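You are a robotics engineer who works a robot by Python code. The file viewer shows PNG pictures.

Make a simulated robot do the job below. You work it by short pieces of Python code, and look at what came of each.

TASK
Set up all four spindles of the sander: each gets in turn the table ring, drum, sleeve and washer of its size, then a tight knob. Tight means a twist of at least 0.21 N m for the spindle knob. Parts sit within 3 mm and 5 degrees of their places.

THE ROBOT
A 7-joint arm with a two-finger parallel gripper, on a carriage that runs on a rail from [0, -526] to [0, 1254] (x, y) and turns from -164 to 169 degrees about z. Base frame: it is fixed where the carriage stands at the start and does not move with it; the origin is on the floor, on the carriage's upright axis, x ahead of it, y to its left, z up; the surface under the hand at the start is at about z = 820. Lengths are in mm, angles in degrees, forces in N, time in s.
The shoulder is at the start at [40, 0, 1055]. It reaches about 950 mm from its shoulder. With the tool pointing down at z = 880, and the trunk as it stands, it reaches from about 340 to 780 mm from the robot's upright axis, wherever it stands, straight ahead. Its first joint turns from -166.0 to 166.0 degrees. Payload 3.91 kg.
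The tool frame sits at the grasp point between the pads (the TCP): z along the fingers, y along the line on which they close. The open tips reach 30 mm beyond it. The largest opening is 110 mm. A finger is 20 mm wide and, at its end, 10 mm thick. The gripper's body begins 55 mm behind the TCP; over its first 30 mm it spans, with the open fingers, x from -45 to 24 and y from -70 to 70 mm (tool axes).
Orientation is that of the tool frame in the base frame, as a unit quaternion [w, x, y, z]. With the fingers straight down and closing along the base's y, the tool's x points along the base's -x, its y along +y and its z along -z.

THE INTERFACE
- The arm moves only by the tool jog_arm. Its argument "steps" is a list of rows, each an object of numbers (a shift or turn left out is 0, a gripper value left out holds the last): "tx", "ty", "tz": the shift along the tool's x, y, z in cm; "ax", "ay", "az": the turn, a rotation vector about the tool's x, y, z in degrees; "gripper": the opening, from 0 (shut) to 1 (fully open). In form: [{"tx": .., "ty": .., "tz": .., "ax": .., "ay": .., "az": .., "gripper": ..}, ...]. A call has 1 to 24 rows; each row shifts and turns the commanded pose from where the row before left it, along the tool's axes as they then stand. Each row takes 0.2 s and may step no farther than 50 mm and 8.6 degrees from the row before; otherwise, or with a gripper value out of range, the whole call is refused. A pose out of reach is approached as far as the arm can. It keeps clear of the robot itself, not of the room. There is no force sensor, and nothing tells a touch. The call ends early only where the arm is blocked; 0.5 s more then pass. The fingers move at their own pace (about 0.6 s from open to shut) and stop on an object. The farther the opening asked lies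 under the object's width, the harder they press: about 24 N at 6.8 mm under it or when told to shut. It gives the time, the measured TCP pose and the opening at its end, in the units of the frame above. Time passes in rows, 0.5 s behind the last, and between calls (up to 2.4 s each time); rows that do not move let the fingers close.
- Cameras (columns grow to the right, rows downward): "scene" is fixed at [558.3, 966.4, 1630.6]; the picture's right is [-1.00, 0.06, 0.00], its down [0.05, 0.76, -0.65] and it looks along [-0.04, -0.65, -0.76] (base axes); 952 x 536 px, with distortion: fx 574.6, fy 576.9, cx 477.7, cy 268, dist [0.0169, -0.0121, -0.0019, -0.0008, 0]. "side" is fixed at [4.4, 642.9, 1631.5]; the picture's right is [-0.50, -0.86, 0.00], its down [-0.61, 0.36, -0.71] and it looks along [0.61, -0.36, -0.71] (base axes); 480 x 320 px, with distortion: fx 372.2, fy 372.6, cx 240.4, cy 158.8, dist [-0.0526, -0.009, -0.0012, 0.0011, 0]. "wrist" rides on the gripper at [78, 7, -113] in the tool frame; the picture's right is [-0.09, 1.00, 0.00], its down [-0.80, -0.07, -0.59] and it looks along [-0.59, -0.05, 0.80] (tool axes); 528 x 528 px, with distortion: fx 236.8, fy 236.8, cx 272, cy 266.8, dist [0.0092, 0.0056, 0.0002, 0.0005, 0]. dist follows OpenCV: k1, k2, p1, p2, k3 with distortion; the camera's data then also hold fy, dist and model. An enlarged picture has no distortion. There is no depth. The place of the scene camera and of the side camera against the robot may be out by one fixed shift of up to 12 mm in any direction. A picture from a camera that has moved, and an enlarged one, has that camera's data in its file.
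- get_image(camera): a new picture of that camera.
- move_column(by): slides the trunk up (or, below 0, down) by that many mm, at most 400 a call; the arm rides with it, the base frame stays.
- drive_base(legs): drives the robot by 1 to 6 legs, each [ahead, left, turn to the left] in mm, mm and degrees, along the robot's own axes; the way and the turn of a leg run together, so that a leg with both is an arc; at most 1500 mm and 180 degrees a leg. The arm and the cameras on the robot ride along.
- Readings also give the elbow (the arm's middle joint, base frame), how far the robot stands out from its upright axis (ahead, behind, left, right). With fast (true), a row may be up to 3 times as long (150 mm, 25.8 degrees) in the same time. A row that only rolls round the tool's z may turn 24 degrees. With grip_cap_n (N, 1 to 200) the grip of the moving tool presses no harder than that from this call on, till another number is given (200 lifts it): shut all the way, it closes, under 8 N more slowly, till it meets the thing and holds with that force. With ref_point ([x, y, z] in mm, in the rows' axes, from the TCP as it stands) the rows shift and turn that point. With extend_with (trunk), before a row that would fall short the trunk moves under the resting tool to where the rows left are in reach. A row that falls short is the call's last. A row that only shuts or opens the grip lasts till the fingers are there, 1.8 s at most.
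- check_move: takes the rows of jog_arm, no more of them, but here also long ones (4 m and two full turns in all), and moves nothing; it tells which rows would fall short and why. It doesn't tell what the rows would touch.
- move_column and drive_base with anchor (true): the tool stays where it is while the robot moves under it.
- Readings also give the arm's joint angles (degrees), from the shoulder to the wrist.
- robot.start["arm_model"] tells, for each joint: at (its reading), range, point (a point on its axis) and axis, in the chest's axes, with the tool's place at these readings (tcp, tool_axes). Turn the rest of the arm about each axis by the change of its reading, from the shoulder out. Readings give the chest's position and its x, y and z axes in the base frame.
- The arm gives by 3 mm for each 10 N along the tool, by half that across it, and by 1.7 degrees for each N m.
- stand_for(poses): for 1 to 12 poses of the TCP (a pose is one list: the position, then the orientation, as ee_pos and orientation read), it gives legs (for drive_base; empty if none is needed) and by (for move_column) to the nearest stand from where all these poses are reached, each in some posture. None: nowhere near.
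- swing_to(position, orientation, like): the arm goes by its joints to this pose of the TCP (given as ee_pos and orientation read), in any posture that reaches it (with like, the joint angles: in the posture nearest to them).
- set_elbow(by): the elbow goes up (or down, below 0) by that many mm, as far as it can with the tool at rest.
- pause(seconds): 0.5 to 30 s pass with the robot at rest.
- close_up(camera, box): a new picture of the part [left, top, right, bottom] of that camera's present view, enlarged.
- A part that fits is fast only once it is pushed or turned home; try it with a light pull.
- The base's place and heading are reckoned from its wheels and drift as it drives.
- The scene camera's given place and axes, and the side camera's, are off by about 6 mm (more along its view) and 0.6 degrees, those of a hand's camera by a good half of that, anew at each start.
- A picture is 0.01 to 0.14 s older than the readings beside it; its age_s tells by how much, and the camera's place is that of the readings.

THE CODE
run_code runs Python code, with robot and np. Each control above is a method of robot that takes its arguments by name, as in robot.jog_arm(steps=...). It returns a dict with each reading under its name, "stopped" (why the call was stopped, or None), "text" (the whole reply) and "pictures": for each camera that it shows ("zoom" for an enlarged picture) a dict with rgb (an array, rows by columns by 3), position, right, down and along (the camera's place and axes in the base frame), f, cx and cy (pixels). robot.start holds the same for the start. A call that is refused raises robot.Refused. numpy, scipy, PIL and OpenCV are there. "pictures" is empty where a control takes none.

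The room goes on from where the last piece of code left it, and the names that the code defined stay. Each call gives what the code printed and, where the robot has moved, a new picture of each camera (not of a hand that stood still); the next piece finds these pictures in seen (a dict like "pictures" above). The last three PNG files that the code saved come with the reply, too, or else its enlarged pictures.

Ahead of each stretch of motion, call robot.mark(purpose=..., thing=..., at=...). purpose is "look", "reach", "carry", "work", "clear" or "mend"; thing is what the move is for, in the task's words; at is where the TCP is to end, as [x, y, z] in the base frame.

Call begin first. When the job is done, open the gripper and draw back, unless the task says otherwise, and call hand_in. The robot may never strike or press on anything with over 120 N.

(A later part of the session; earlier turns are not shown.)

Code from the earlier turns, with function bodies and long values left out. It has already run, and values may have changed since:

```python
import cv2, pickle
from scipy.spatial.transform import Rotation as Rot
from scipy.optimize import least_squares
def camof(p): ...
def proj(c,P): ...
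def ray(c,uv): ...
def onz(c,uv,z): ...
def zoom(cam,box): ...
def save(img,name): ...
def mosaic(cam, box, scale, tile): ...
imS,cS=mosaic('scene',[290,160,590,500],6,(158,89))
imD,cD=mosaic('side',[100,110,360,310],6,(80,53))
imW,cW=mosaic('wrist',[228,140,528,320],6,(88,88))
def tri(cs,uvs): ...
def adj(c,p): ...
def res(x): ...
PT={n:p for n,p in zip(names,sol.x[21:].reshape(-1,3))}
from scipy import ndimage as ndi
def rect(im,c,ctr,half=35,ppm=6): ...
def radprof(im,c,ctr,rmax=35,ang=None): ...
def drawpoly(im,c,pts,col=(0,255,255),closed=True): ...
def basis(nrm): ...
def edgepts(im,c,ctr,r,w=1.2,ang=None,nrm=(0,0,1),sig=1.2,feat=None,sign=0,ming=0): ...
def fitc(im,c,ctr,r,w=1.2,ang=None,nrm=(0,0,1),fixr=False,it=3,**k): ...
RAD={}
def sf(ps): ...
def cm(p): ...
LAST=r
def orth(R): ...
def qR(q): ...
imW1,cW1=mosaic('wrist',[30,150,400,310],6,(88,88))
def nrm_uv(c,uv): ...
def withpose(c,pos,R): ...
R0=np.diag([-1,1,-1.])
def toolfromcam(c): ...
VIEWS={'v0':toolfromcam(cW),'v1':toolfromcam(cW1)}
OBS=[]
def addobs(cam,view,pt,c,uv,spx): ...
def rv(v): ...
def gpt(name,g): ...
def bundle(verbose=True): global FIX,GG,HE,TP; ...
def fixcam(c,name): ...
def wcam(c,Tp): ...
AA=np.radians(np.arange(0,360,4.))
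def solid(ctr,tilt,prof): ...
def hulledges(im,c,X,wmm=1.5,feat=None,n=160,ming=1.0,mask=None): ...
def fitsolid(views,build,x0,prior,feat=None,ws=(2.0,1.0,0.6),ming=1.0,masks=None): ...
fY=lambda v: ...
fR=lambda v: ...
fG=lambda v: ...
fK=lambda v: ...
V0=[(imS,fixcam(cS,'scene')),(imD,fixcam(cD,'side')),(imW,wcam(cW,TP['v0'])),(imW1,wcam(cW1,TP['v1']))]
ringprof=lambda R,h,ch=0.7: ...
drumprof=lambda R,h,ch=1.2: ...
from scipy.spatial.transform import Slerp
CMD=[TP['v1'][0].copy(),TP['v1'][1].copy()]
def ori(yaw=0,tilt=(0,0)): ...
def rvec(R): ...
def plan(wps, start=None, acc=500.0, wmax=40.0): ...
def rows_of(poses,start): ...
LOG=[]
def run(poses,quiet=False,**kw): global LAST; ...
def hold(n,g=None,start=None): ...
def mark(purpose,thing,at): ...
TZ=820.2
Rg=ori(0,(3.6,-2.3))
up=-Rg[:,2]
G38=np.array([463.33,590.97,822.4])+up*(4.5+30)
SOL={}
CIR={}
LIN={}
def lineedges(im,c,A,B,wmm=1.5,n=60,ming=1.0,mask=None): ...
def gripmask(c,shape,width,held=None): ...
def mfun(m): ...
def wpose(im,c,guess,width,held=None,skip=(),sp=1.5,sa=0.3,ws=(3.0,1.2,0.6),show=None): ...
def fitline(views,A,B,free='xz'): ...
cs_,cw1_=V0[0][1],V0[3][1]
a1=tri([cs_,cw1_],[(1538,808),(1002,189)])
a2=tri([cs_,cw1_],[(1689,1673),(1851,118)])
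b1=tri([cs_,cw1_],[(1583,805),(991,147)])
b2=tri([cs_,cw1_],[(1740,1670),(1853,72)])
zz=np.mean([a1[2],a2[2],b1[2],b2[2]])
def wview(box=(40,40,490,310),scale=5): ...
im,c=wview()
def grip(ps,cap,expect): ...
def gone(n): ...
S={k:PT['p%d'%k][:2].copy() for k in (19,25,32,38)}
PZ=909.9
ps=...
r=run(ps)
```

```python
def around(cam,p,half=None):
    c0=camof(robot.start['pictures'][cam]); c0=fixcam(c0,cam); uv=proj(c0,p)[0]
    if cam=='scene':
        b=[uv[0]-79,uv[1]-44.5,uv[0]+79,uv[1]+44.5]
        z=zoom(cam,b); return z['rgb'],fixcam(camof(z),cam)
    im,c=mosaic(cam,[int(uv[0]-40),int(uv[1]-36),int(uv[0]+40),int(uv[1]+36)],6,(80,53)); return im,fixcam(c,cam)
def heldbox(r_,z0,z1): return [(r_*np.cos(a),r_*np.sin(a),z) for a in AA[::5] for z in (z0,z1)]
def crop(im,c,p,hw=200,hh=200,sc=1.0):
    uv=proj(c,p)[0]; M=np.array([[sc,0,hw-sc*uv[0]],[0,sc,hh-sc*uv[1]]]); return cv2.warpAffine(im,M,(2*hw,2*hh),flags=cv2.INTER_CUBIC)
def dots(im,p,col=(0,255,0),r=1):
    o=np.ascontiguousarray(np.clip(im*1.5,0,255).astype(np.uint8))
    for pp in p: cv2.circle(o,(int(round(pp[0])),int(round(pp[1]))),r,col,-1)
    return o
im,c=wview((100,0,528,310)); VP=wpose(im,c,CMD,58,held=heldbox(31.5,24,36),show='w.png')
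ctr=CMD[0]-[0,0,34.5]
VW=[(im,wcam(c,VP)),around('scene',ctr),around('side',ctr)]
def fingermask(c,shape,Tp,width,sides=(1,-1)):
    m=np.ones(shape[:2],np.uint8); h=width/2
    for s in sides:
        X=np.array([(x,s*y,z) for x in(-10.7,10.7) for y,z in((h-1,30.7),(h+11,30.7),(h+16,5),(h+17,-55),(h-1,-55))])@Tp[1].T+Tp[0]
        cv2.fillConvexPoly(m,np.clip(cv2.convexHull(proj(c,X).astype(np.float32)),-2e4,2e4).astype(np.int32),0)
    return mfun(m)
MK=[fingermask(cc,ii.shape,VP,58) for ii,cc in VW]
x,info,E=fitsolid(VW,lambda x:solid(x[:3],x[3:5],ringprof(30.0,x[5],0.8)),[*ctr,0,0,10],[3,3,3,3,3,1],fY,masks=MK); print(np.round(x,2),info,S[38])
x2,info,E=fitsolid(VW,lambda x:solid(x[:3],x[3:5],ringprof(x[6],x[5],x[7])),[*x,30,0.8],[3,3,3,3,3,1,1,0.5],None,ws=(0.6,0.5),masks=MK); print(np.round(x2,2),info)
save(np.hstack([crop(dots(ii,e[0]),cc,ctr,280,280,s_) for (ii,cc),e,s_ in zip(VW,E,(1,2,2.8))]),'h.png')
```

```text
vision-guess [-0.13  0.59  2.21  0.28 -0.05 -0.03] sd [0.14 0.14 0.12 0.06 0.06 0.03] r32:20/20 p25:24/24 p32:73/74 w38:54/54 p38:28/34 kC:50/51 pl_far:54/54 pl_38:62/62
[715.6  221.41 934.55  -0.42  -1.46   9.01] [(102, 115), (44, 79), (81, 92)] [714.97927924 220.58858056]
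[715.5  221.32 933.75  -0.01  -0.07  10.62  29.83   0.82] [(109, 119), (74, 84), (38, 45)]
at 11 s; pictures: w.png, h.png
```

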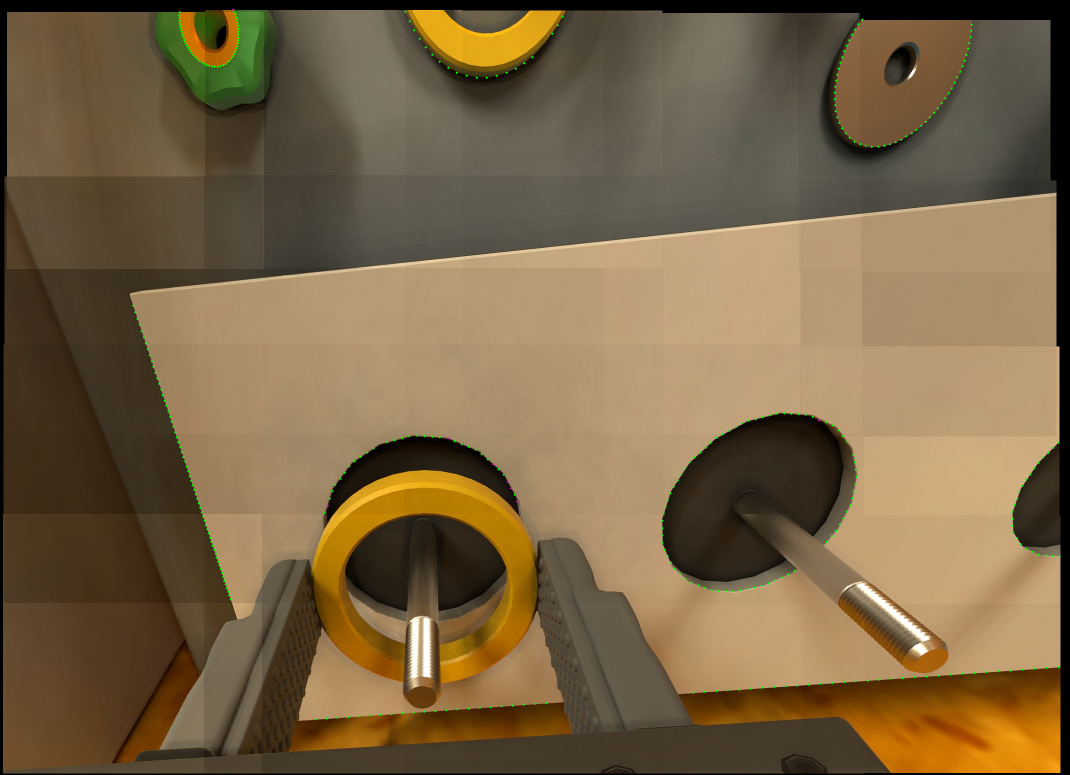

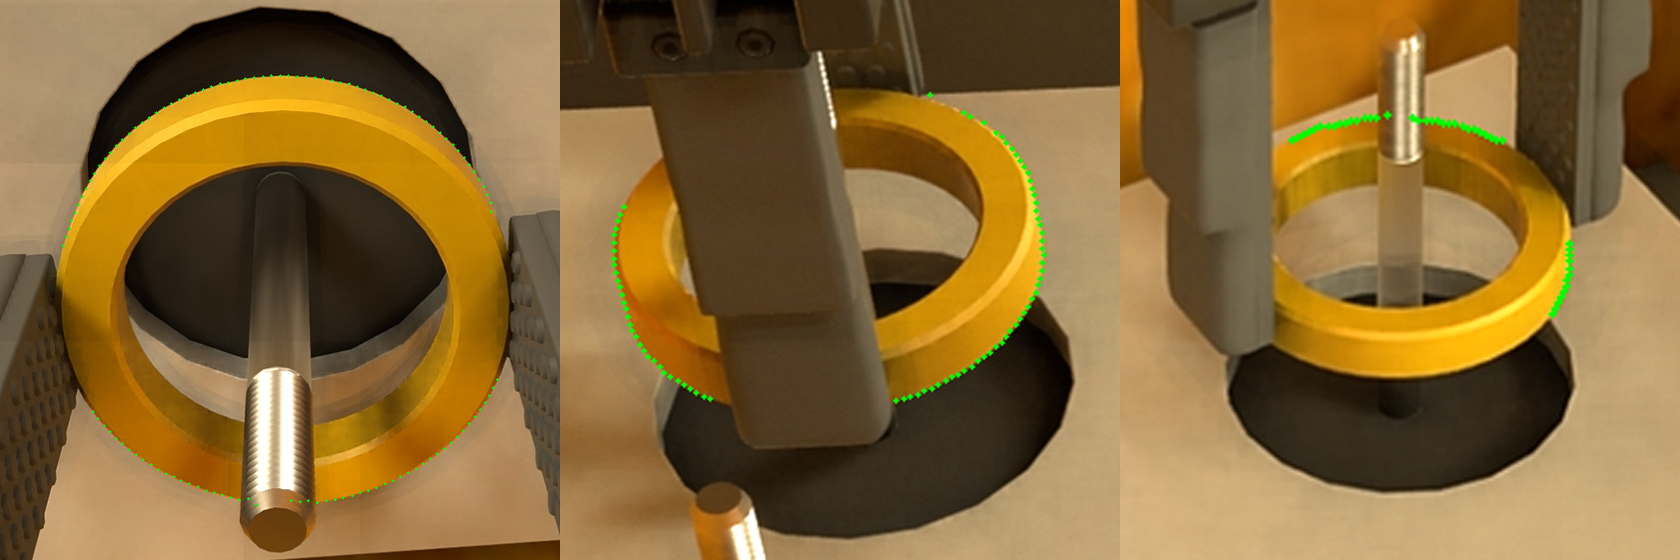

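```python
# ---- offset model (world = command + offset) and a clearance checker
OD=[(TP['v1'][0].copy(),np.zeros(6)),(np.array([461.1,587.4,878.7]),np.array([-0.14,-0.12,0.06,-0.01,-0.17,-0.06]))]
def addoff(VP): OD.append((CMD[0].copy(),np.r_[VP[0]-CMD[0],rvec(VP[1]@CMD[1].T)]))
addoff(VP)
def off(p):
    X=np.array([o[0] for o in OD]);Y=np.array([o[1] for o in OD]); m=np.array([550,400,950.])
    k=lambda A,B:1+((A-m)@(B-m).T)/200**2+0.15*np.exp(-((A[:,None]-B[None])**2).sum(-1)/(2*120**2))
    return (k(np.atleast_2d(p),X)@np.linalg.solve(k(X,X)+0.03*np.eye(len(X)),Y))[0]
def W2C(p): p=np.array(p,float); return p-off(p)[:3]
def expect(): o=off(CMD[0]); return (CMD[0]+o[:3],rv(o[3:])@CMD[1])
def boxpts(x0,x1,y0,y1,z0,z1,st=5):
    g=lambda a,b:np.linspace(a,b,max(2,int(abs(b-a)/st)+1)); X=np.array(np.meshgrid(g(x0,x1),g(y0,y1),g(z0,z1))).reshape(3,-1).T
    return X[(np.isin(X[:,0],(x0,x1)))|(np.isin(X[:,1],(y0,y1)))|(np.isin(X[:,2],(z0,z1)))]
BODY=np.vstack([boxpts(-24,24,-57,57,-55,-105),boxpts(-46,-24,-20,20,-65,-125),boxpts(62,106,-14,28,-98,-145),boxpts(24,70,-5,15,-115,-140),
  np.array([(46*np.cos(a),46*np.sin(a),z) for a in AA[::3] for z in range(-105,-170,-10)]),np.array([(58*np.cos(a),58*np.sin(a),z) for a in AA[::3] for z in range(-175,-240,-10)])])
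def gripperpts(w):
    h=w/2; F=np.vstack([boxpts(-10,10,h,h+10,5,30),boxpts(-11,11,h,h+15,-65,5)]); return F,np.vstack([F,F*[1,-1,1]])
CYL={}
for k_ in (19,25,32,38):
    CYL['r%d'%k_]=(*PT['r%db'%k_][:2],k_/2+11,830.2); CYL['dr%d'%k_]=(*PT['dr%db'%k_][:2],k_/2,880.2); CYL['sl%d'%k_]=(*PT['sl%db'%k_][:2],k_/2+2.1,879.2)
    CYL['w%d'%k_]=(*PT['w%d'%k_][:2],k_/2,824.2); CYL['s%d'%k_]=(*S[k_],4,985.5)
for n in 'ABCD': CYL['k'+n]=(*PT['k'+n][:2],16,843.2)
CYL.pop('r38')
BOX={'sander':(644,785,155,586,909.9),'cabinet':(330,840,-600,56,972),'wall':(835,900,-500,1500,2500),'strip':(383,406,378,642,832),'tray':(575,830,690,850,850),'block':(350,410,690,790,880),'table':(343,835,85,1500,820.2)}
def clear(ps,w0,held=None,skip=(),top=4):
    best={}; w=w0; pp,RR=CMD
    for p,R,g in ps:
        if g is not None and g>0: w=g
        X=np.vstack([BODY,gripperpts(w)[1]]+([np.array(held)] if held is not None else []))
        for u in (0.33,0.66,1):
            q=pp+(p-pp)*u; Y=X@R.T+q+off(q)[:3]
            for n,(cx,cy,r_,zt) in CYL.items():
                if n in skip or np.hypot(q[0]-cx,q[1]-cy)>160: continue
                a=np.hypot(Y[:,0]-cx,Y[:,1]-cy)-r_; b=Y[:,2]-zt
                best[n]=min(best.get(n,1e9),(np.hypot(a.clip(0),b.clip(0))+np.maximum(a,b).clip(None,0)).min())
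            for n,(x0,x1,y0,y1,zt) in BOX.items():
                if n in skip: continue
                d=np.c_[np.maximum(x0-Y[:,0],Y[:,0]-x1),np.maximum(y0-Y[:,1],Y[:,1]-y1),Y[:,2]-zt]
                best[n]=min(best.get(n,1e9),(np.linalg.norm(d.clip(0),axis=1)+d.max(1).clip(None,0)).min())
        pp=p
    o=sorted(best.items(),key=lambda t:t[1])[:top]; print('clear:',[(n,round(float(d),1)) for n,d in o]); return o[0][1]
def go(ps,w0,held=None,skip=(),minc=2.5,**kw):
    assert clear(ps,w0,held,skip)>minc,'too close'
    return run(ps,**kw)
tgt=CMD[0]+np.r_[S[38]-np.array([715.5,221.33]),0]; tgt[2]=PZ+30.8-(VP[0][2]-CMD[0][2])
r=run(plan([dict(p=tgt+[0,0,12],v=60,r=4),dict(p=tgt,v=25)]))
zs_=around('side',[*S[38],912]); zc_=around('scene',[*S[38],912]); zw=zoom('wrist',[200,160,340,300])
save(np.hstack([crop(*zs_,[*S[38],912],264,264,2.6),crop(*zc_,[*S[38],912],264,264,1.9),zw['rgb']])*1.4,'h.png')
```

```text
rows 5 t 12.5 cmd [714.5 219.8 938.5] read-cmd [ 0.9 -0.3  1.5] [ 0.   -0.11 -0.11] w 58.0 q [8.0, 57.0, -10.2, 53.2, 9.1, 70.3, -16.3]
at 13 s; pictures: scene, wrist, side, h.png
```

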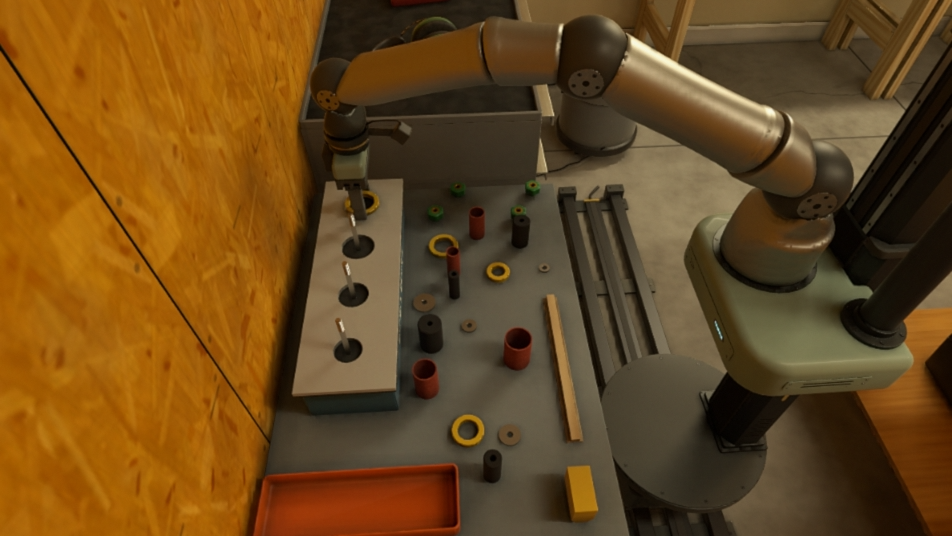

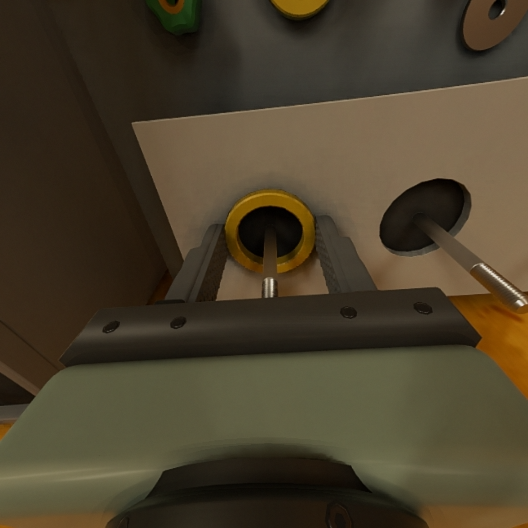

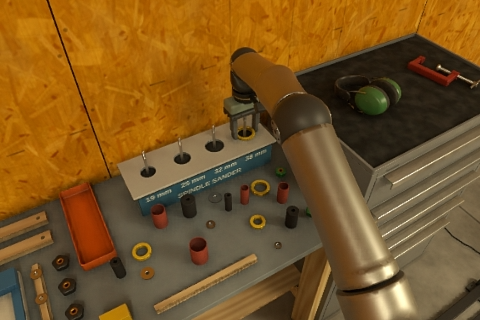

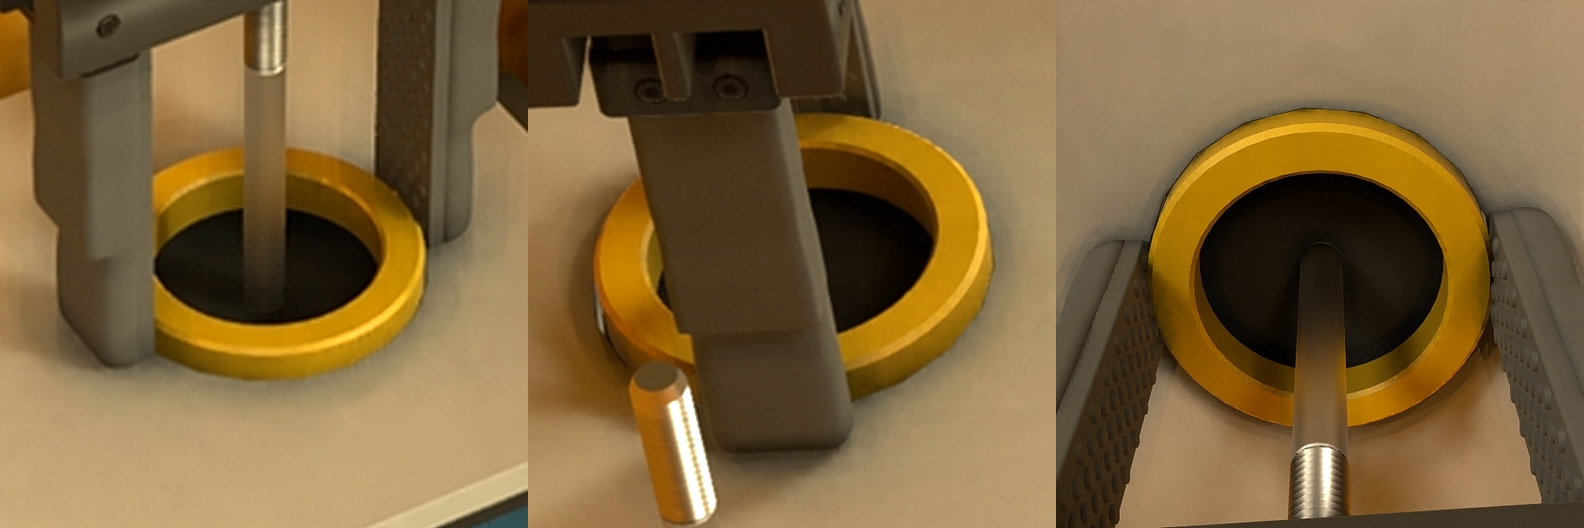

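```python
im,c=wview((100,0,528,310)); VP=wpose(im,c,expect(),58,held=heldbox(31.5,24,36)); addoff(VP); print(np.round(OD[-1][1],2))
VL=V0[:2]+[(im,wcam(c,VP))]
LIN['pl_near']=fitline(VL[2:],LIN['pl_near'][0],LIN['pl_near'][1],'x')
mark('clear','38 mm table ring',CMD[0]+[-20,0,40])
p0=CMD[0].copy()
Gd=W2C([*PT['dr38b'][:2],880.2-25+30])
ps=hold(2,70)+plan([dict(p=p0+[0,0,30],v=120,r=20),dict(p=p0+[-70,10,60],r=40),dict(p=Gd+[0,0,85],g=54,r=45),dict(p=Gd,v=110)])
print(len(ps),clear(ps,58,skip=('sander',)))
clear(ps[4:],70)
mark('reach','38 mm drum',Gd)
r=grip(ps,20,38)
im,c=wview(); VP=wpose(im,c,expect(),38,held=heldbox(20,4,66),skip=('dr38',),show='w.png'); addoff(VP); print(np.round(OD[-1][1],2))
zs_=around('side',[*S[38],912]); zc_=around('scene',[*S[38],912])
save(np.hstack([crop(*zs_,[*S[38],912],264,264,2.6),crop(*zc_,[*S[38],912],264,264,1.9)])*1.4,'h.png')
```

```text
vision-guess [-0.9  -0.06  0.37 -0.04 -0.32  0.01] sd [0.11 0.16 0.17 0.08 0.06 0.04] r32:14/16 p32:55/71 w38:45/45 kC:32/32 pl_near:44/44 pl_far:0/7 pl_38:59/59
[-1.04  0.51  2.54  0.23 -0.38 -0.02]
[[644.39, 156.19, 909.91], [643.91, 585.26, 909.9]] 47 47
clear: [('dr38', 8.0), ('s38', 10.4), ('sl32', 20.0), ('table', 35.0)]
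16 7.987156992714532
clear: [('dr38', 8.0), ('sander', 15.6), ('sl32', 20.0), ('s38', 25.0)]
rows 18 t 17.0 cmd [599.6 460.5 884.2] read-cmd [-0.6 -0.2 -1.1] [ 0.   -0.11 -0.11] w 37.3 q [-15.5, 42.4, -8.8, 92.1, 8.2, 46.0, 3.8]
vision-guess [-0.39  1.22 -1.25 -0.04  0.08 -0.02] sd [0.07 0.1  0.07 0.06 0.08 0.04] dr19:70/74 sl19:14/16 r25:20/22 sl32:80/80 w25:80/80 sl32:71/71 w38:80/80
[-0.71  1.35 -0.28  0.05 -0.11 -0.07]
at 17 s; pictures: scene, wrist, side, w.png, h.png
```

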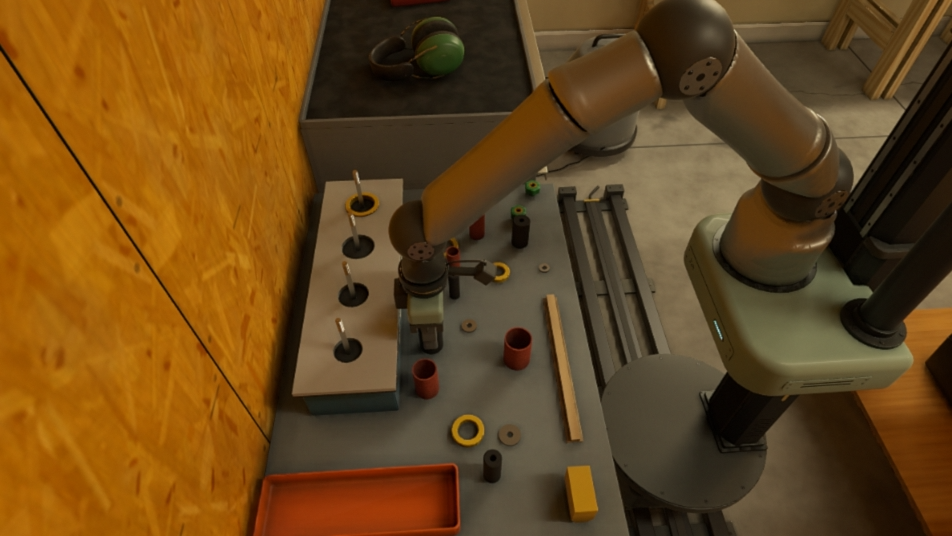

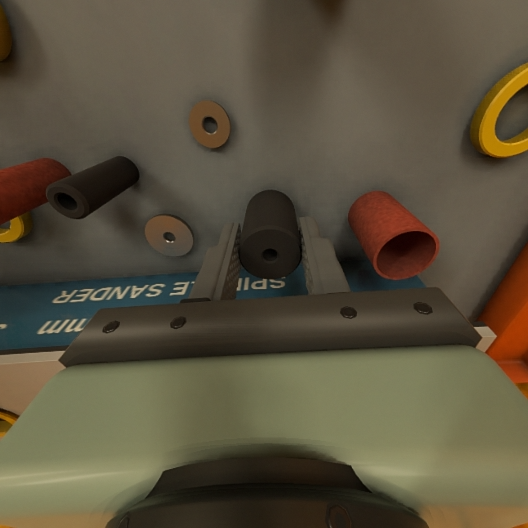

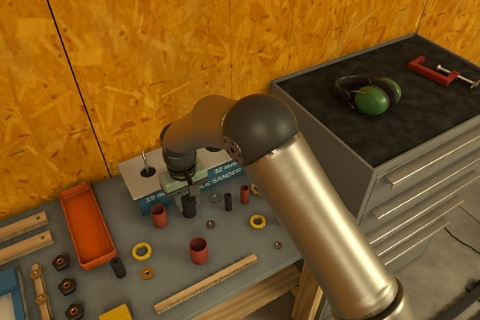

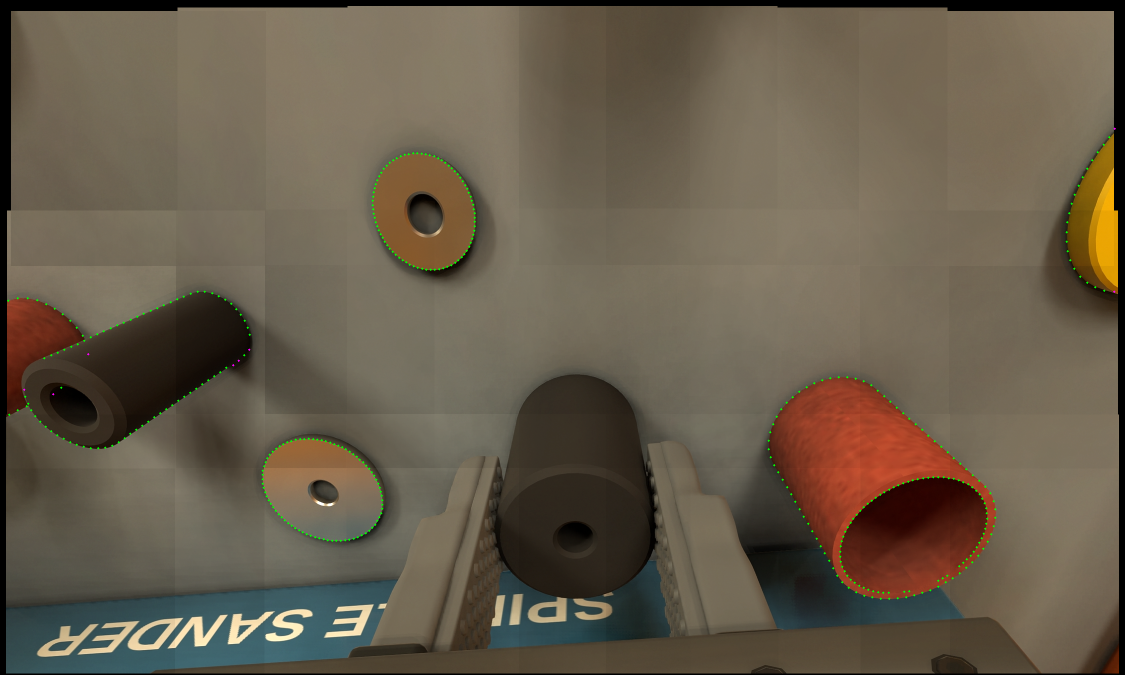

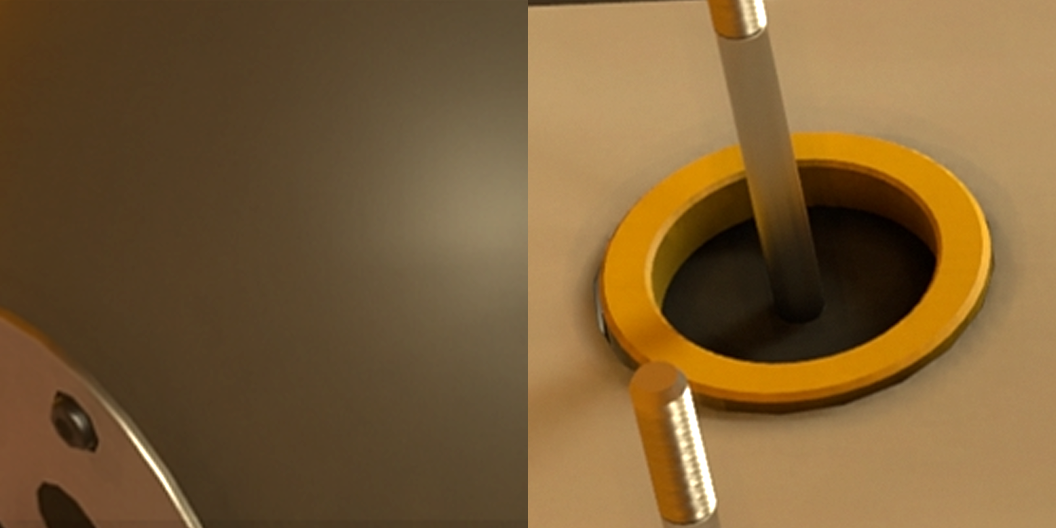

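```python
gone('dr38'); CYL.pop('dr38'); CIR.pop('p38')
HANG=VP[0][2]-TZ; print(HANG)
def heldpts(r_,z0,z1): return [(r_*np.cos(a),r_*np.sin(a),z) for a in AA[::5] for z in np.linspace(z0,z1,6)]+[(0,0,z1)]
def carry(k,hang,hp,w,gap=5,lift=None,skip=('table',),R=None):
    p0=CMD[0].copy(); tgt=W2C([*S[k],985.5+gap+hang]); zt=tgt[2]+12
    d=np.r_[tgt[:2]-p0[:2],0]; L=np.linalg.norm(d); d/=L
    z1=lift if lift is not None else zt-35
    ps=plan([dict(p=[*p0[:2],z1],v=200,r=60),dict(p=np.r_[(tgt-d*min(70,L*0.45))[:2],zt],R=R,r=40),dict(p=tgt+[0,0,10],r=10),dict(p=tgt,v=60)])
    return go(ps,w,hp,skip=skip)
mark('carry','38 mm drum',[*S[38],902.9+HANG])
r=carry(38,HANG,heldpts(19,HANG-60,HANG),38)
im,c=wview((100,0,528,310)); VP=wpose(im,c,expect(),38,held=heldbox(20,3,65),show='w.png'); addoff(VP); print(np.round(OD[-1][1],2))
ctr=VP[0]-[0,0,HANG]
VW=[(im,wcam(c,VP)),around('scene',ctr+[0,0,10]),around('side',ctr+[0,0,10])]
MK=[fingermask(cc,ii.shape,VP,38) for ii,cc in VW]
x,info,E=fitsolid(VW,lambda x:solid(x[:3],x[3:5],drumprof(18.91,59.5)),[*ctr,0,0],[3,3,3,1,1],fK,masks=MK); print(np.round(x,2),info,S[38],np.round(VP[0],2))
save(np.hstack([crop(dots(ii,e[0]),cc,ctr+[0,0,15],280,280,s_) for (ii,cc),e,s_ in zip(VW,E,(1,1.7,2.4))]),'h.png')
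```

```text
63.74749930975349
clear: [('s38', 5.0), ('s32', 24.2), ('sander', 25.4), ('sl32', 27.0)]
rows 13 t 20.0 cmd [ 715.1  219.9 1052.2] read-cmd [ 0.4 -0.4 -1. ] [ 0.   -0.11 -0.11] w 37.2 q [8.9, 54.1, -10.2, 41.0, 8.4, 85.3, -15.1]
vision-guess [-0.66 -0.49 -2.09 -0.07 -0.38 -0.04] sd [0.21 0.24 0.2  0.06 0.06 0.02] r32:23/33 p25:29/48 p32:29/59 w38:80/80 kC:80/80 pl_near:65/65 pl_far:54/54 pl_38:84/84
[-0.75  0.21 -0.02  0.21 -0.37 -0.05]
[716.44 220.5  988.57   0.46  -1.76] [(72, 78), (49, 72), (61, 87)] [714.97927924 220.58858056] [ 714.31  220.09 1052.17]
at 20 s; pictures: scene, wrist, side, w.png, h.png
```

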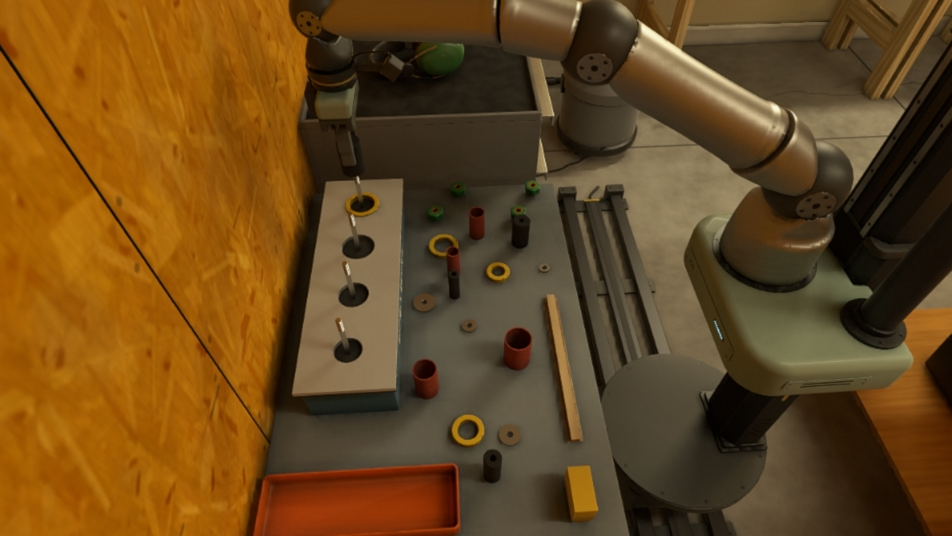

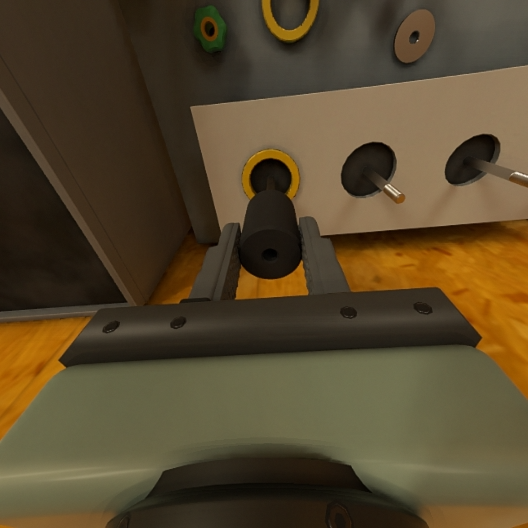

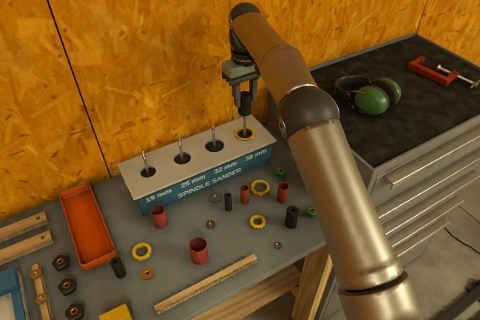

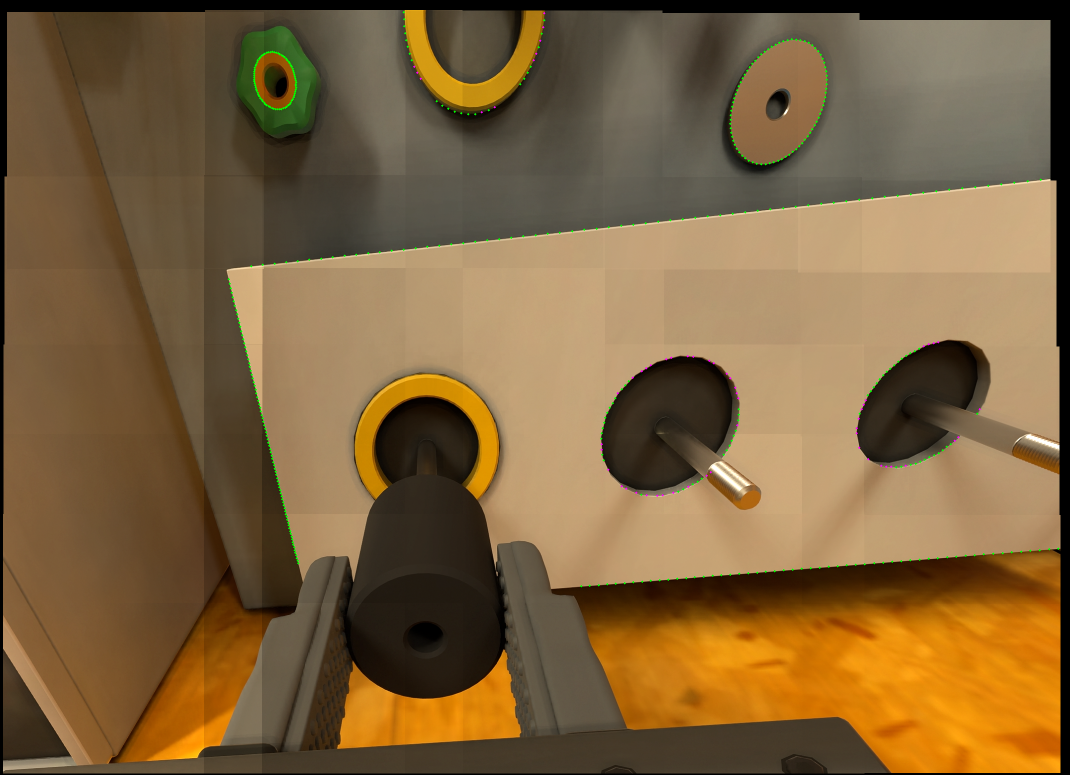

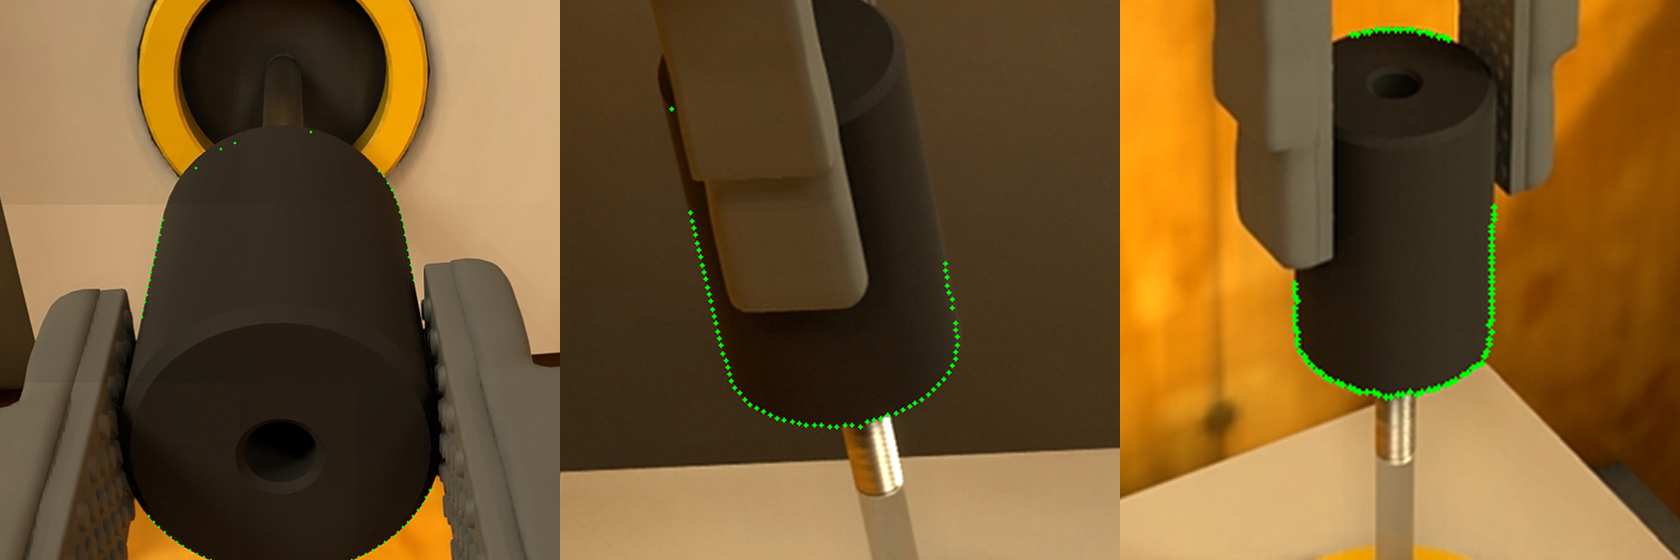

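```python
KEEP=[dict(im=im,c=c,VP=VP,w=38,held=heldbox(20,3,65),cmd=(CMD[0].copy(),CMD[1].copy()),SOL=dict(SOL),CIR=dict(CIR))]
def spin(x): return solid([x[0],x[1],915],(0,0),[(x[3],0),(x[3],x[2]-915-x[4]),(x[3]-x[4],x[2]-915)])
for k_ in (19,25,32,38):
    ms=[]
    for ii,cc in V0[:2]:
        v=proj(cc,[*S[k_],935])[0,1]; ms.append(lambda p,v=v:p[:,1]<v)
    x,info,E=fitsolid(V0[:2],spin,[*S[k_],985.5,4,1.5],[2,2,2,0.3,0.2],None,ws=(1.2,0.8,0.5),masks=ms); print(k_,np.round(x,2),np.round(S[k_],2),info)
# per camera, drum and spindle in the present pictures
for name,(ii,cc),mk in zip(('wrist','scene','side'),VW,MK):
    x,info,E=fitsolid([(ii,cc)],lambda x:solid(x[:3],x[3:5],drumprof(18.91,59.5)),[*ctr,0,0],[3,3,0.3,0.3,0.3],fK,masks=[mk]); print(name,np.round(x,2),info)
x,info,E=fitsolid(VW[1:],lambda x:solid(x[:3],x[3:5],drumprof(18.91,59.5)),[*ctr,0,0],[3,3,3,0.5,0.5],fK,masks=MK[1:]); print('fixed',np.round(x,2),info)
for n in ('p25','p32'):
    f=fitc(im,VW[0][1],*CIR[n]); print(n,np.round(f['c']-PT[n],2),2*f['r'],f['inl'])
for n in ('w38','kC'):
    f=fitc(im,VW[0][1],*CIR[n]); print(n,np.round(f['c']-PT[n],2),2*f['r'],f['inl'])
```

```text
19 [714.57 520.61 986.55   3.88   1.51] [714.52 520.56] [(106, 107), (95, 99)]
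25 [714.77 420.6  986.7    3.85   1.51] [714.7  420.56] [(105, 109), (93, 96)]
32 [714.87 320.61 986.87   3.86   1.49] [714.85 320.56] [(106, 110), (89, 93)]
38 [715.03 220.66 986.93   3.85   1.51] [714.98 220.59] [(106, 110), (89, 94)]
wrist [715.07 220.3  988.58   0.18  -0.13] [(91, 93)]
scene [716.21 220.09 988.26  -0.06  -0.07] [(88, 116)]
side [717.63 219.65 987.28  -0.13  -0.3 ] [(86, 89)]
fixed [716.11 220.57 988.61  -0.01  -0.1 ] [(81, 116), (82, 89)]
p25 [-0.34  0.47  0.  ] 48.15988783068691 118
p32 [-0.38  0.14  0.  ] 55.006856808036666 109
w38 [-0.04 -0.    0.  ] 37.9666048772645 120
kC [-0.04  0.01  0.  ] 15.961328814195006 120
at 20 s; pictures: none, as the robot has not moved
```

```python
ST=986.9
for k_ in (19,25,32,38):
    n='t%d'%k_; PT[n]=np.r_[S[k_],ST]; CYL['s%d'%k_]=(*S[k_],4,ST)
    ms=[]
    for (ii,cc),cam in zip(V0[:2],('scene','side')):
        v=proj(cc,[*S[k_],950])[0,1]
        x,info,E=fitsolid([(ii,cc)],lambda x:spin([x[0],x[1],x[2],3.86,1.5]),[*S[k_],ST],[2,2,0.05],None,ws=(0.8,0.5),masks=[lambda p,v=v:p[:,1]<v])
        addobs(cam,'v0',n,cc,proj(cc,x)[0],0.8)
def addview(name,im,c,VP,pts,cmd):
    VIEWS[name]=cmd; cc=wcam(c,VP)
    for n in pts:
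        r_=2.4 if n[0]=='t' else RAD[n]
        f=fitc(im,cc,PT[n],r_,w=0.8); 
        if f is None: continue
        print(n,np.round(f['c']-PT[n],2),round(2*f['r'],2),f['inl'])
        if f['inl']>70: addobs('wrist',name,n,cc,f['uv'],0.6)
addview('v2',im,c,VP,['p25','p32','w38','kC','t32'],(CMD[0].copy(),CMD[1].copy()))
addobs('wrist','v2','cN38',c,(453,538),2)
# the held drum's mid point, seen by all three
PT['h38']=np.array([716,220.5,998.6])
for name,(ii,cc),mk in zip(('wrist','scene','side'),VW,MK):
    x,info,E=fitsolid([(ii,cc)],lambda x:solid(x[:3],(0.1,-0.15),drumprof(18.91,59.5)),[*ctr],[3,3,0.3],fK,masks=[mk])
    addobs(name,'v2','h38',cc,proj(cc,x+[0,0,10])[0],1.0)
old={n:PT[n].copy() for n in PT}
bundle()
for n in ('p38','p32','p25','p19','t38','t32','w38','kC','h38','w25','sl32'): print(n,np.round(PT[n],2),np.round(PT[n]-old[n],2))
```

```text
p25 [-0.34  0.47  0.  ] 48.16 118
p32 [-0.38  0.14  0.  ] 55.0 109
w38 [-0.04 -0.    0.  ] 37.97 120
kC [-0.04  0.01  0.  ] 15.96 120
t32 [-1.71 -1.19  0.  ] 7.85 104
cams [ -5.58   5.43 -12.65   0.39  -0.19   0.11   1.25   2.56  -0.57   0.07  -0.28  -0.03]
HE [-1.94  1.93  1.71 -0.07 -0.16 -0.07] g [  9.66  55.67  22.95  25.28  46.01 -63.42]
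HE sd [0.33 0.15 0.36 0.05 0.1  0.07]
v0 [-0.06  0.23  0.46  0.07 -0.05  0.04]
v1 [-0.26 -0.31 -0.14 -0.   -0.05 -0.07]
v2 [ 0.29  0.24 -0.22  0.05  0.06 -0.09]
rms 0.5650709527622237
  big ('side', 'v0', 'cN19') [-1.  -2.7]
  big ('scene', 'v1', 'g:pc--') [-2.5  0.1]
p38 [714.22 219.99 910.1 ] [-0.76 -0.6   0.18]
p32 [714.24 319.99 910.12] [-0.6  -0.57  0.2 ]
p25 [714.21 419.89 910.09] [-0.49 -0.67  0.18]
p19 [714.11 519.88 910.1 ] [-0.41 -0.69  0.18]
t38 [714.28 220.04 987.02] [-0.7  -0.55  0.12]
t32 [713.99 319.31 986.27] [-0.86 -1.25 -0.63]
w38 [610.8  376.99 824.3 ] [-0.56 -0.52  0.22]
kC [588.41 172.7  843.3 ] [-0.78 -0.47  0.21]
h38 [715.55 220.14 998.65] [-0.45 -0.36  0.05]
w25 [536.29 429.25 824.29] [-0.45 -0.46  0.21]
sl32 [606.6  540.07 879.34] [-0.34 -0.59  0.18]
at 20 s; pictures: none, as the robot has not moved
```

```python
OBS[:]=[o for o in OBS if not(o[1]=='v2' and o[2]=='t32')]
cc=wcam(c,TP['v2']); f=fitc(im,cc,PT['t32']*[0,0,0]+np.r_[PT['p32'][:2],987.0],2.45,w=0.5); print(np.round(f['c'],2),2*f['r'],f['inl'])
if abs(f['r']-2.45)<0.3: addobs('wrist','v2','t32',cc,f['uv'],0.8)
bundle()
for n in ('p38','p32','p25','p19','t38','t32','t25','t19','w38','kC','h38','w25','sl32'): print(n,np.round(PT[n],2),np.round(PT[n]-old[n],2))
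V0=[(imS,fixcam(cS,'scene')),(imD,fixcam(cD,'side')),(imW,wcam(cW,TP['v0'])),(imW1,wcam(cW1,TP['v1']))]
SH=np.mean([PT[n]-old[n] for n in RAD],0); print('shift',SH)
zs=[]
for k_ in (19,25,32):
    n='r%d'%k_; x0=PT[n+'b']
    x,info,_=fitsolid(V0,lambda x:solid(x[:3],(0,0),ringprof(x[3],x[4],0.8)),[*(x0[:2]+SH[:2]),820.4,k_/2+10.9,10],[5,5,5,2,2],None,ws=(0.9,0.6,0.5)); print(n,np.round(x,2),info); PT[n+'b']=x
    SOL[n]=(solid(x[:3],(0,0),ringprof(x[3],x[4],0.8)),None); CYL[n]=(*x[:2],k_/2+11,830.4)
    n='dr%d'%k_; x0=PT[n+'b']
    x,info,_=fitsolid(V0,lambda x:solid(x[:3],(0,0),drumprof(x[3],x[4])),[*(x0[:3]+SH),*x0[3:]],[5,5,5,2,2],fK); print(n,np.round(x,2),info); PT[n+'b']=x
    SOL[n]=(solid(x[:3],(0,0),drumprof(x[3],x[4])),fK); CYL[n]=(*x[:2],k_/2,880.4)
for k_ in (19,25,32,38):
    n='sl%d'%k_; x0=PT[n+'b']
    x,info,_=fitsolid(V0,lambda x:solid(x[:3],(0,0),[(x[3],0),(x[3],x[4])]),[*(x0[:3]+SH),*x0[3:]],[5,5,5,2,2],fR); print(n,np.round(x,2),info); PT[n+'b']=x
    SOL[n]=(solid(x[:3],(0,0),[(x[3],0),(x[3],x[4])]),fR); CYL[n]=(*x[:2],k_/2+2.1,879.4)
    S[k_]=(PT['p%d'%k_][:2]+PT['t%d'%k_][:2])/2; CYL['s%d'%k_]=(*S[k_],4,987)
for n in list(CIR): CIR[n]=(PT[n],CIR[n][1])
PZ=PT['p38'][2]; ST=PT['t38'][2]; TZ=PT['w25'][2]-3.9; print(PZ,ST,TZ,S)
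for n in ('strip_a','strip_b'): LIN[n]=fitline(V0,LIN[n][0]+SH,LIN[n][1]+SH)
v2=[(im,wcam(c,TP['v2']))]
for n,fr in (('pl_near','x'),('pl_far','x'),('pl_38','y')):
    print(n); fitline(V0[:2],LIN[n][0]+SH,LIN[n][1]+SH,fr); LIN[n]=fitline(v2,LIN[n][0]+SH,LIN[n][1]+SH,fr)
LIN['pl_19']=fitline(V0[1:2],LIN['pl_19'][0]+SH,LIN['pl_19'][1]+SH,'y')
OD[:]=[(o[0],o[1]+np.r_[SH,0,0,0]) for o in (OD[0],OD[1],OD[4])]
VP=TP['v2']; addoff(VP)
```

```text
[714.34 319.84 987.  ] 5.878316936957332 104
cams [ -5.68   5.59 -12.57   0.39  -0.19   0.13   1.15   2.49  -0.54   0.07  -0.29  -0.01]
HE [-1.83  1.92  1.73 -0.08 -0.2  -0.07] g [  9.67  55.68  23.02  25.28  46.02 -63.43]
HE sd [0.33 0.15 0.36 0.05 0.1  0.07]
v0 [ 0.16  0.2   0.46  0.07 -0.02  0.06]
v1 [-0.17 -0.29 -0.14 -0.01 -0.03 -0.06]
v2 [ 0.2   0.22 -0.21  0.08 -0.   -0.08]
rms 0.5023722691595143
  big ('side', 'v0', 'cN19') [-1.  -2.7]
p38 [714.48 220.11 910.12] [-0.5  -0.48  0.2 ]
p32 [714.42 320.11 910.13] [-0.43 -0.46  0.21]
p25 [714.35 420.05 910.11] [-0.35 -0.51  0.2 ]
p19 [714.25 520.03 910.11] [-0.27 -0.53  0.2 ]
t38 [714.52 220.16 987.05] [-0.45 -0.43  0.15]
t32 [714.45 320.1  987.05] [-0.4  -0.47  0.15]
t25 [714.4  420.12 986.84] [-0.3  -0.44 -0.06]
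t19 [714.28 520.14 986.75] [-0.24 -0.42 -0.15]
w38 [611.01 377.06 824.26] [-0.35 -0.45  0.18]
kC [588.68 172.77 843.29] [-0.51 -0.4   0.19]
h38 [715.67 220.14 998.52] [-0.33 -0.36 -0.08]
w25 [536.45 429.32 824.26] [-0.29 -0.39  0.18]
sl32 [606.73 540.19 879.33] [-0.22 -0.47  0.17]
shift [-0.37273792 -0.38888141  0.18474414]
r19 [479.3  320.16 820.61  20.42   9.45] [(147, 149), (146, 152), (115, 129), (122, 123)]
dr19 [558.45 363.49 820.59   9.39  59.5 ] [(131, 143), (160, 160), (2, 7), (160, 160)]
r25 [547.64 614.54 820.66  23.39   9.55] [(140, 147), (142, 153), (149, 159), (152, 153)]
dr25 [517.32 678.43 820.53  12.4   59.5 ] [(151, 157), (158, 159), (0, 0), (89, 102)]
r32 [575.16 251.36 820.65  26.86   9.63] [(111, 119), (143, 153), (136, 139), (13, 21)]
dr32 [432.04 246.71 820.54  15.89  59.43] [(152, 154), (160, 160), (160, 160), (143, 149)]
sl19 [558.01 312.91 820.57  11.62  59.01] [(133, 146), (159, 160), (104, 108), (54, 65)]
sl25 [511.1  220.32 820.57  14.6   58.98] [(157, 160), (150, 160), (159, 160), (156, 160)]
sl32 [606.72 540.15 820.58  18.16  58.92] [(160, 160), (131, 156), (160, 160), (136, 149)]
sl38 [464.01 496.07 820.52  21.13  58.83] [(160, 160), (160, 160), (147, 159), (160, 160)]
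910.1200211052318 987.0512796296867 820.3643859880143 {19: array([714.2612464 , 520.08669843]), 25: array([714.3770435 , 420.08254648]), 32: array([714.43252863, 320.10247986]), 38: array([714.50005221, 220.13581549])}
[[400.93, 380.08, 832.18], [400.56, 639.79, 832.18]] 385 385
[[388.09, 380.41, 831.87], [387.7, 639.41, 831.87]] 376 376
pl_near
[[643.81, 155.8, 910.1], [643.51, 584.87, 910.08]] 103 103
[[644.54, 155.8, 910.1], [644.26, 584.87, 910.08]] 68 69
pl_far
[[784.52, 155.46, 910.09], [784.16, 585.16, 910.09]] 196 199
[[784.44, 155.46, 910.09], [784.02, 585.16, 910.09]] 60 62
pl_38
[[644.46, 155.1, 910.1], [784.29, 155.19, 910.09]] 198 200
[[644.46, 155.3, 910.1], [784.29, 155.39, 910.09]] 94 96
[[643.76, 585.35, 910.08], [783.67, 585.31, 910.09]] 102 103
at 20 s; pictures: none, as the robot has not moved
```

```python
FZ=PZ-7
b=PT['h38']-[0,0,10]; p0=CMD[0].copy(); dxy=np.r_[S[38]-b[:2],0]; drop=b[2]-0.2-FZ+0.6
print(dxy,drop)
r=run(plan([dict(p=p0+dxy-[0,0,0.8],v=10,r=0.5),dict(p=p0+dxy-[0,0,10],v=25,r=2),dict(p=p0+dxy-[0,0,drop-8],v=70,r=2),dict(p=p0+dxy-[0,0,drop],v=25)]))
def atspindle(w,held,show=None,sa=0.03):
    global im,c,VP
    im,c=wview((100,0,528,310)); VP=wpose(im,c,expect(),w,held=held,show=show,sa=sa); print('tcp',np.round(VP[0],2),'off',np.round(VP[0]-CMD[0],2)); return VP
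def views(p): return [(im,wcam(c,VP)),around('scene',p),around('side',p)]
def showviews(VW,p,E=None,sc=(1,1.7,2.4),name='h.png'):
    save(np.hstack([crop(dots(ii,[] if E is None else E[i][0]),cc,p,280,280,s_) for i,((ii,cc),s_) in enumerate(zip(VW,sc))]),name)
atspindle(38,heldbox(20,3,65),'w.png')
ctr=VP[0]-[0,0,HANG]; VW=views(ctr+[0,0,30]); showviews(VW,ctr+[0,0,35])
for ii,cc in VW:
    f=fitc(ii,cc,[*S[38],FZ+60],17.8,w=1.0); print(np.round(f['c'],2),2*f['r'],f['inl'])
```

```text
[-1.16867915 -0.00710503  0.        ] 85.80459965526515
rows 10 t 22.2 cmd [713.9 219.9 966.4] read-cmd [ 0.1 -1.2 -0.6] [ 0.   -0.23 -0.11] w 37.2 q [8.4, 55.5, -9.7, 51.9, 8.4, 73.0, -15.8]
vision-guess [-0.07  0.    0.62 -0.01 -0.02  0.01] sd [0.06 0.08 0.09 0.03 0.03 0.02] r32:12/19 p25:16/19 p32:61/74 w38:53/53 kC:51/51 pl_near:49/49 pl_far:49/49 pl_38:75/75
tcp [713.84 220.27 966.78] off [-0.05  0.4   0.4 ]
[714.56 220.18 963.12] 35.274910711034444 84
[714.67 220.11 963.12] 36.05727987968887 76
[714.3  220.16 963.12] 34.90510622160213 89
at 22 s; pictures: scene, wrist, side, w.png, h.png
```

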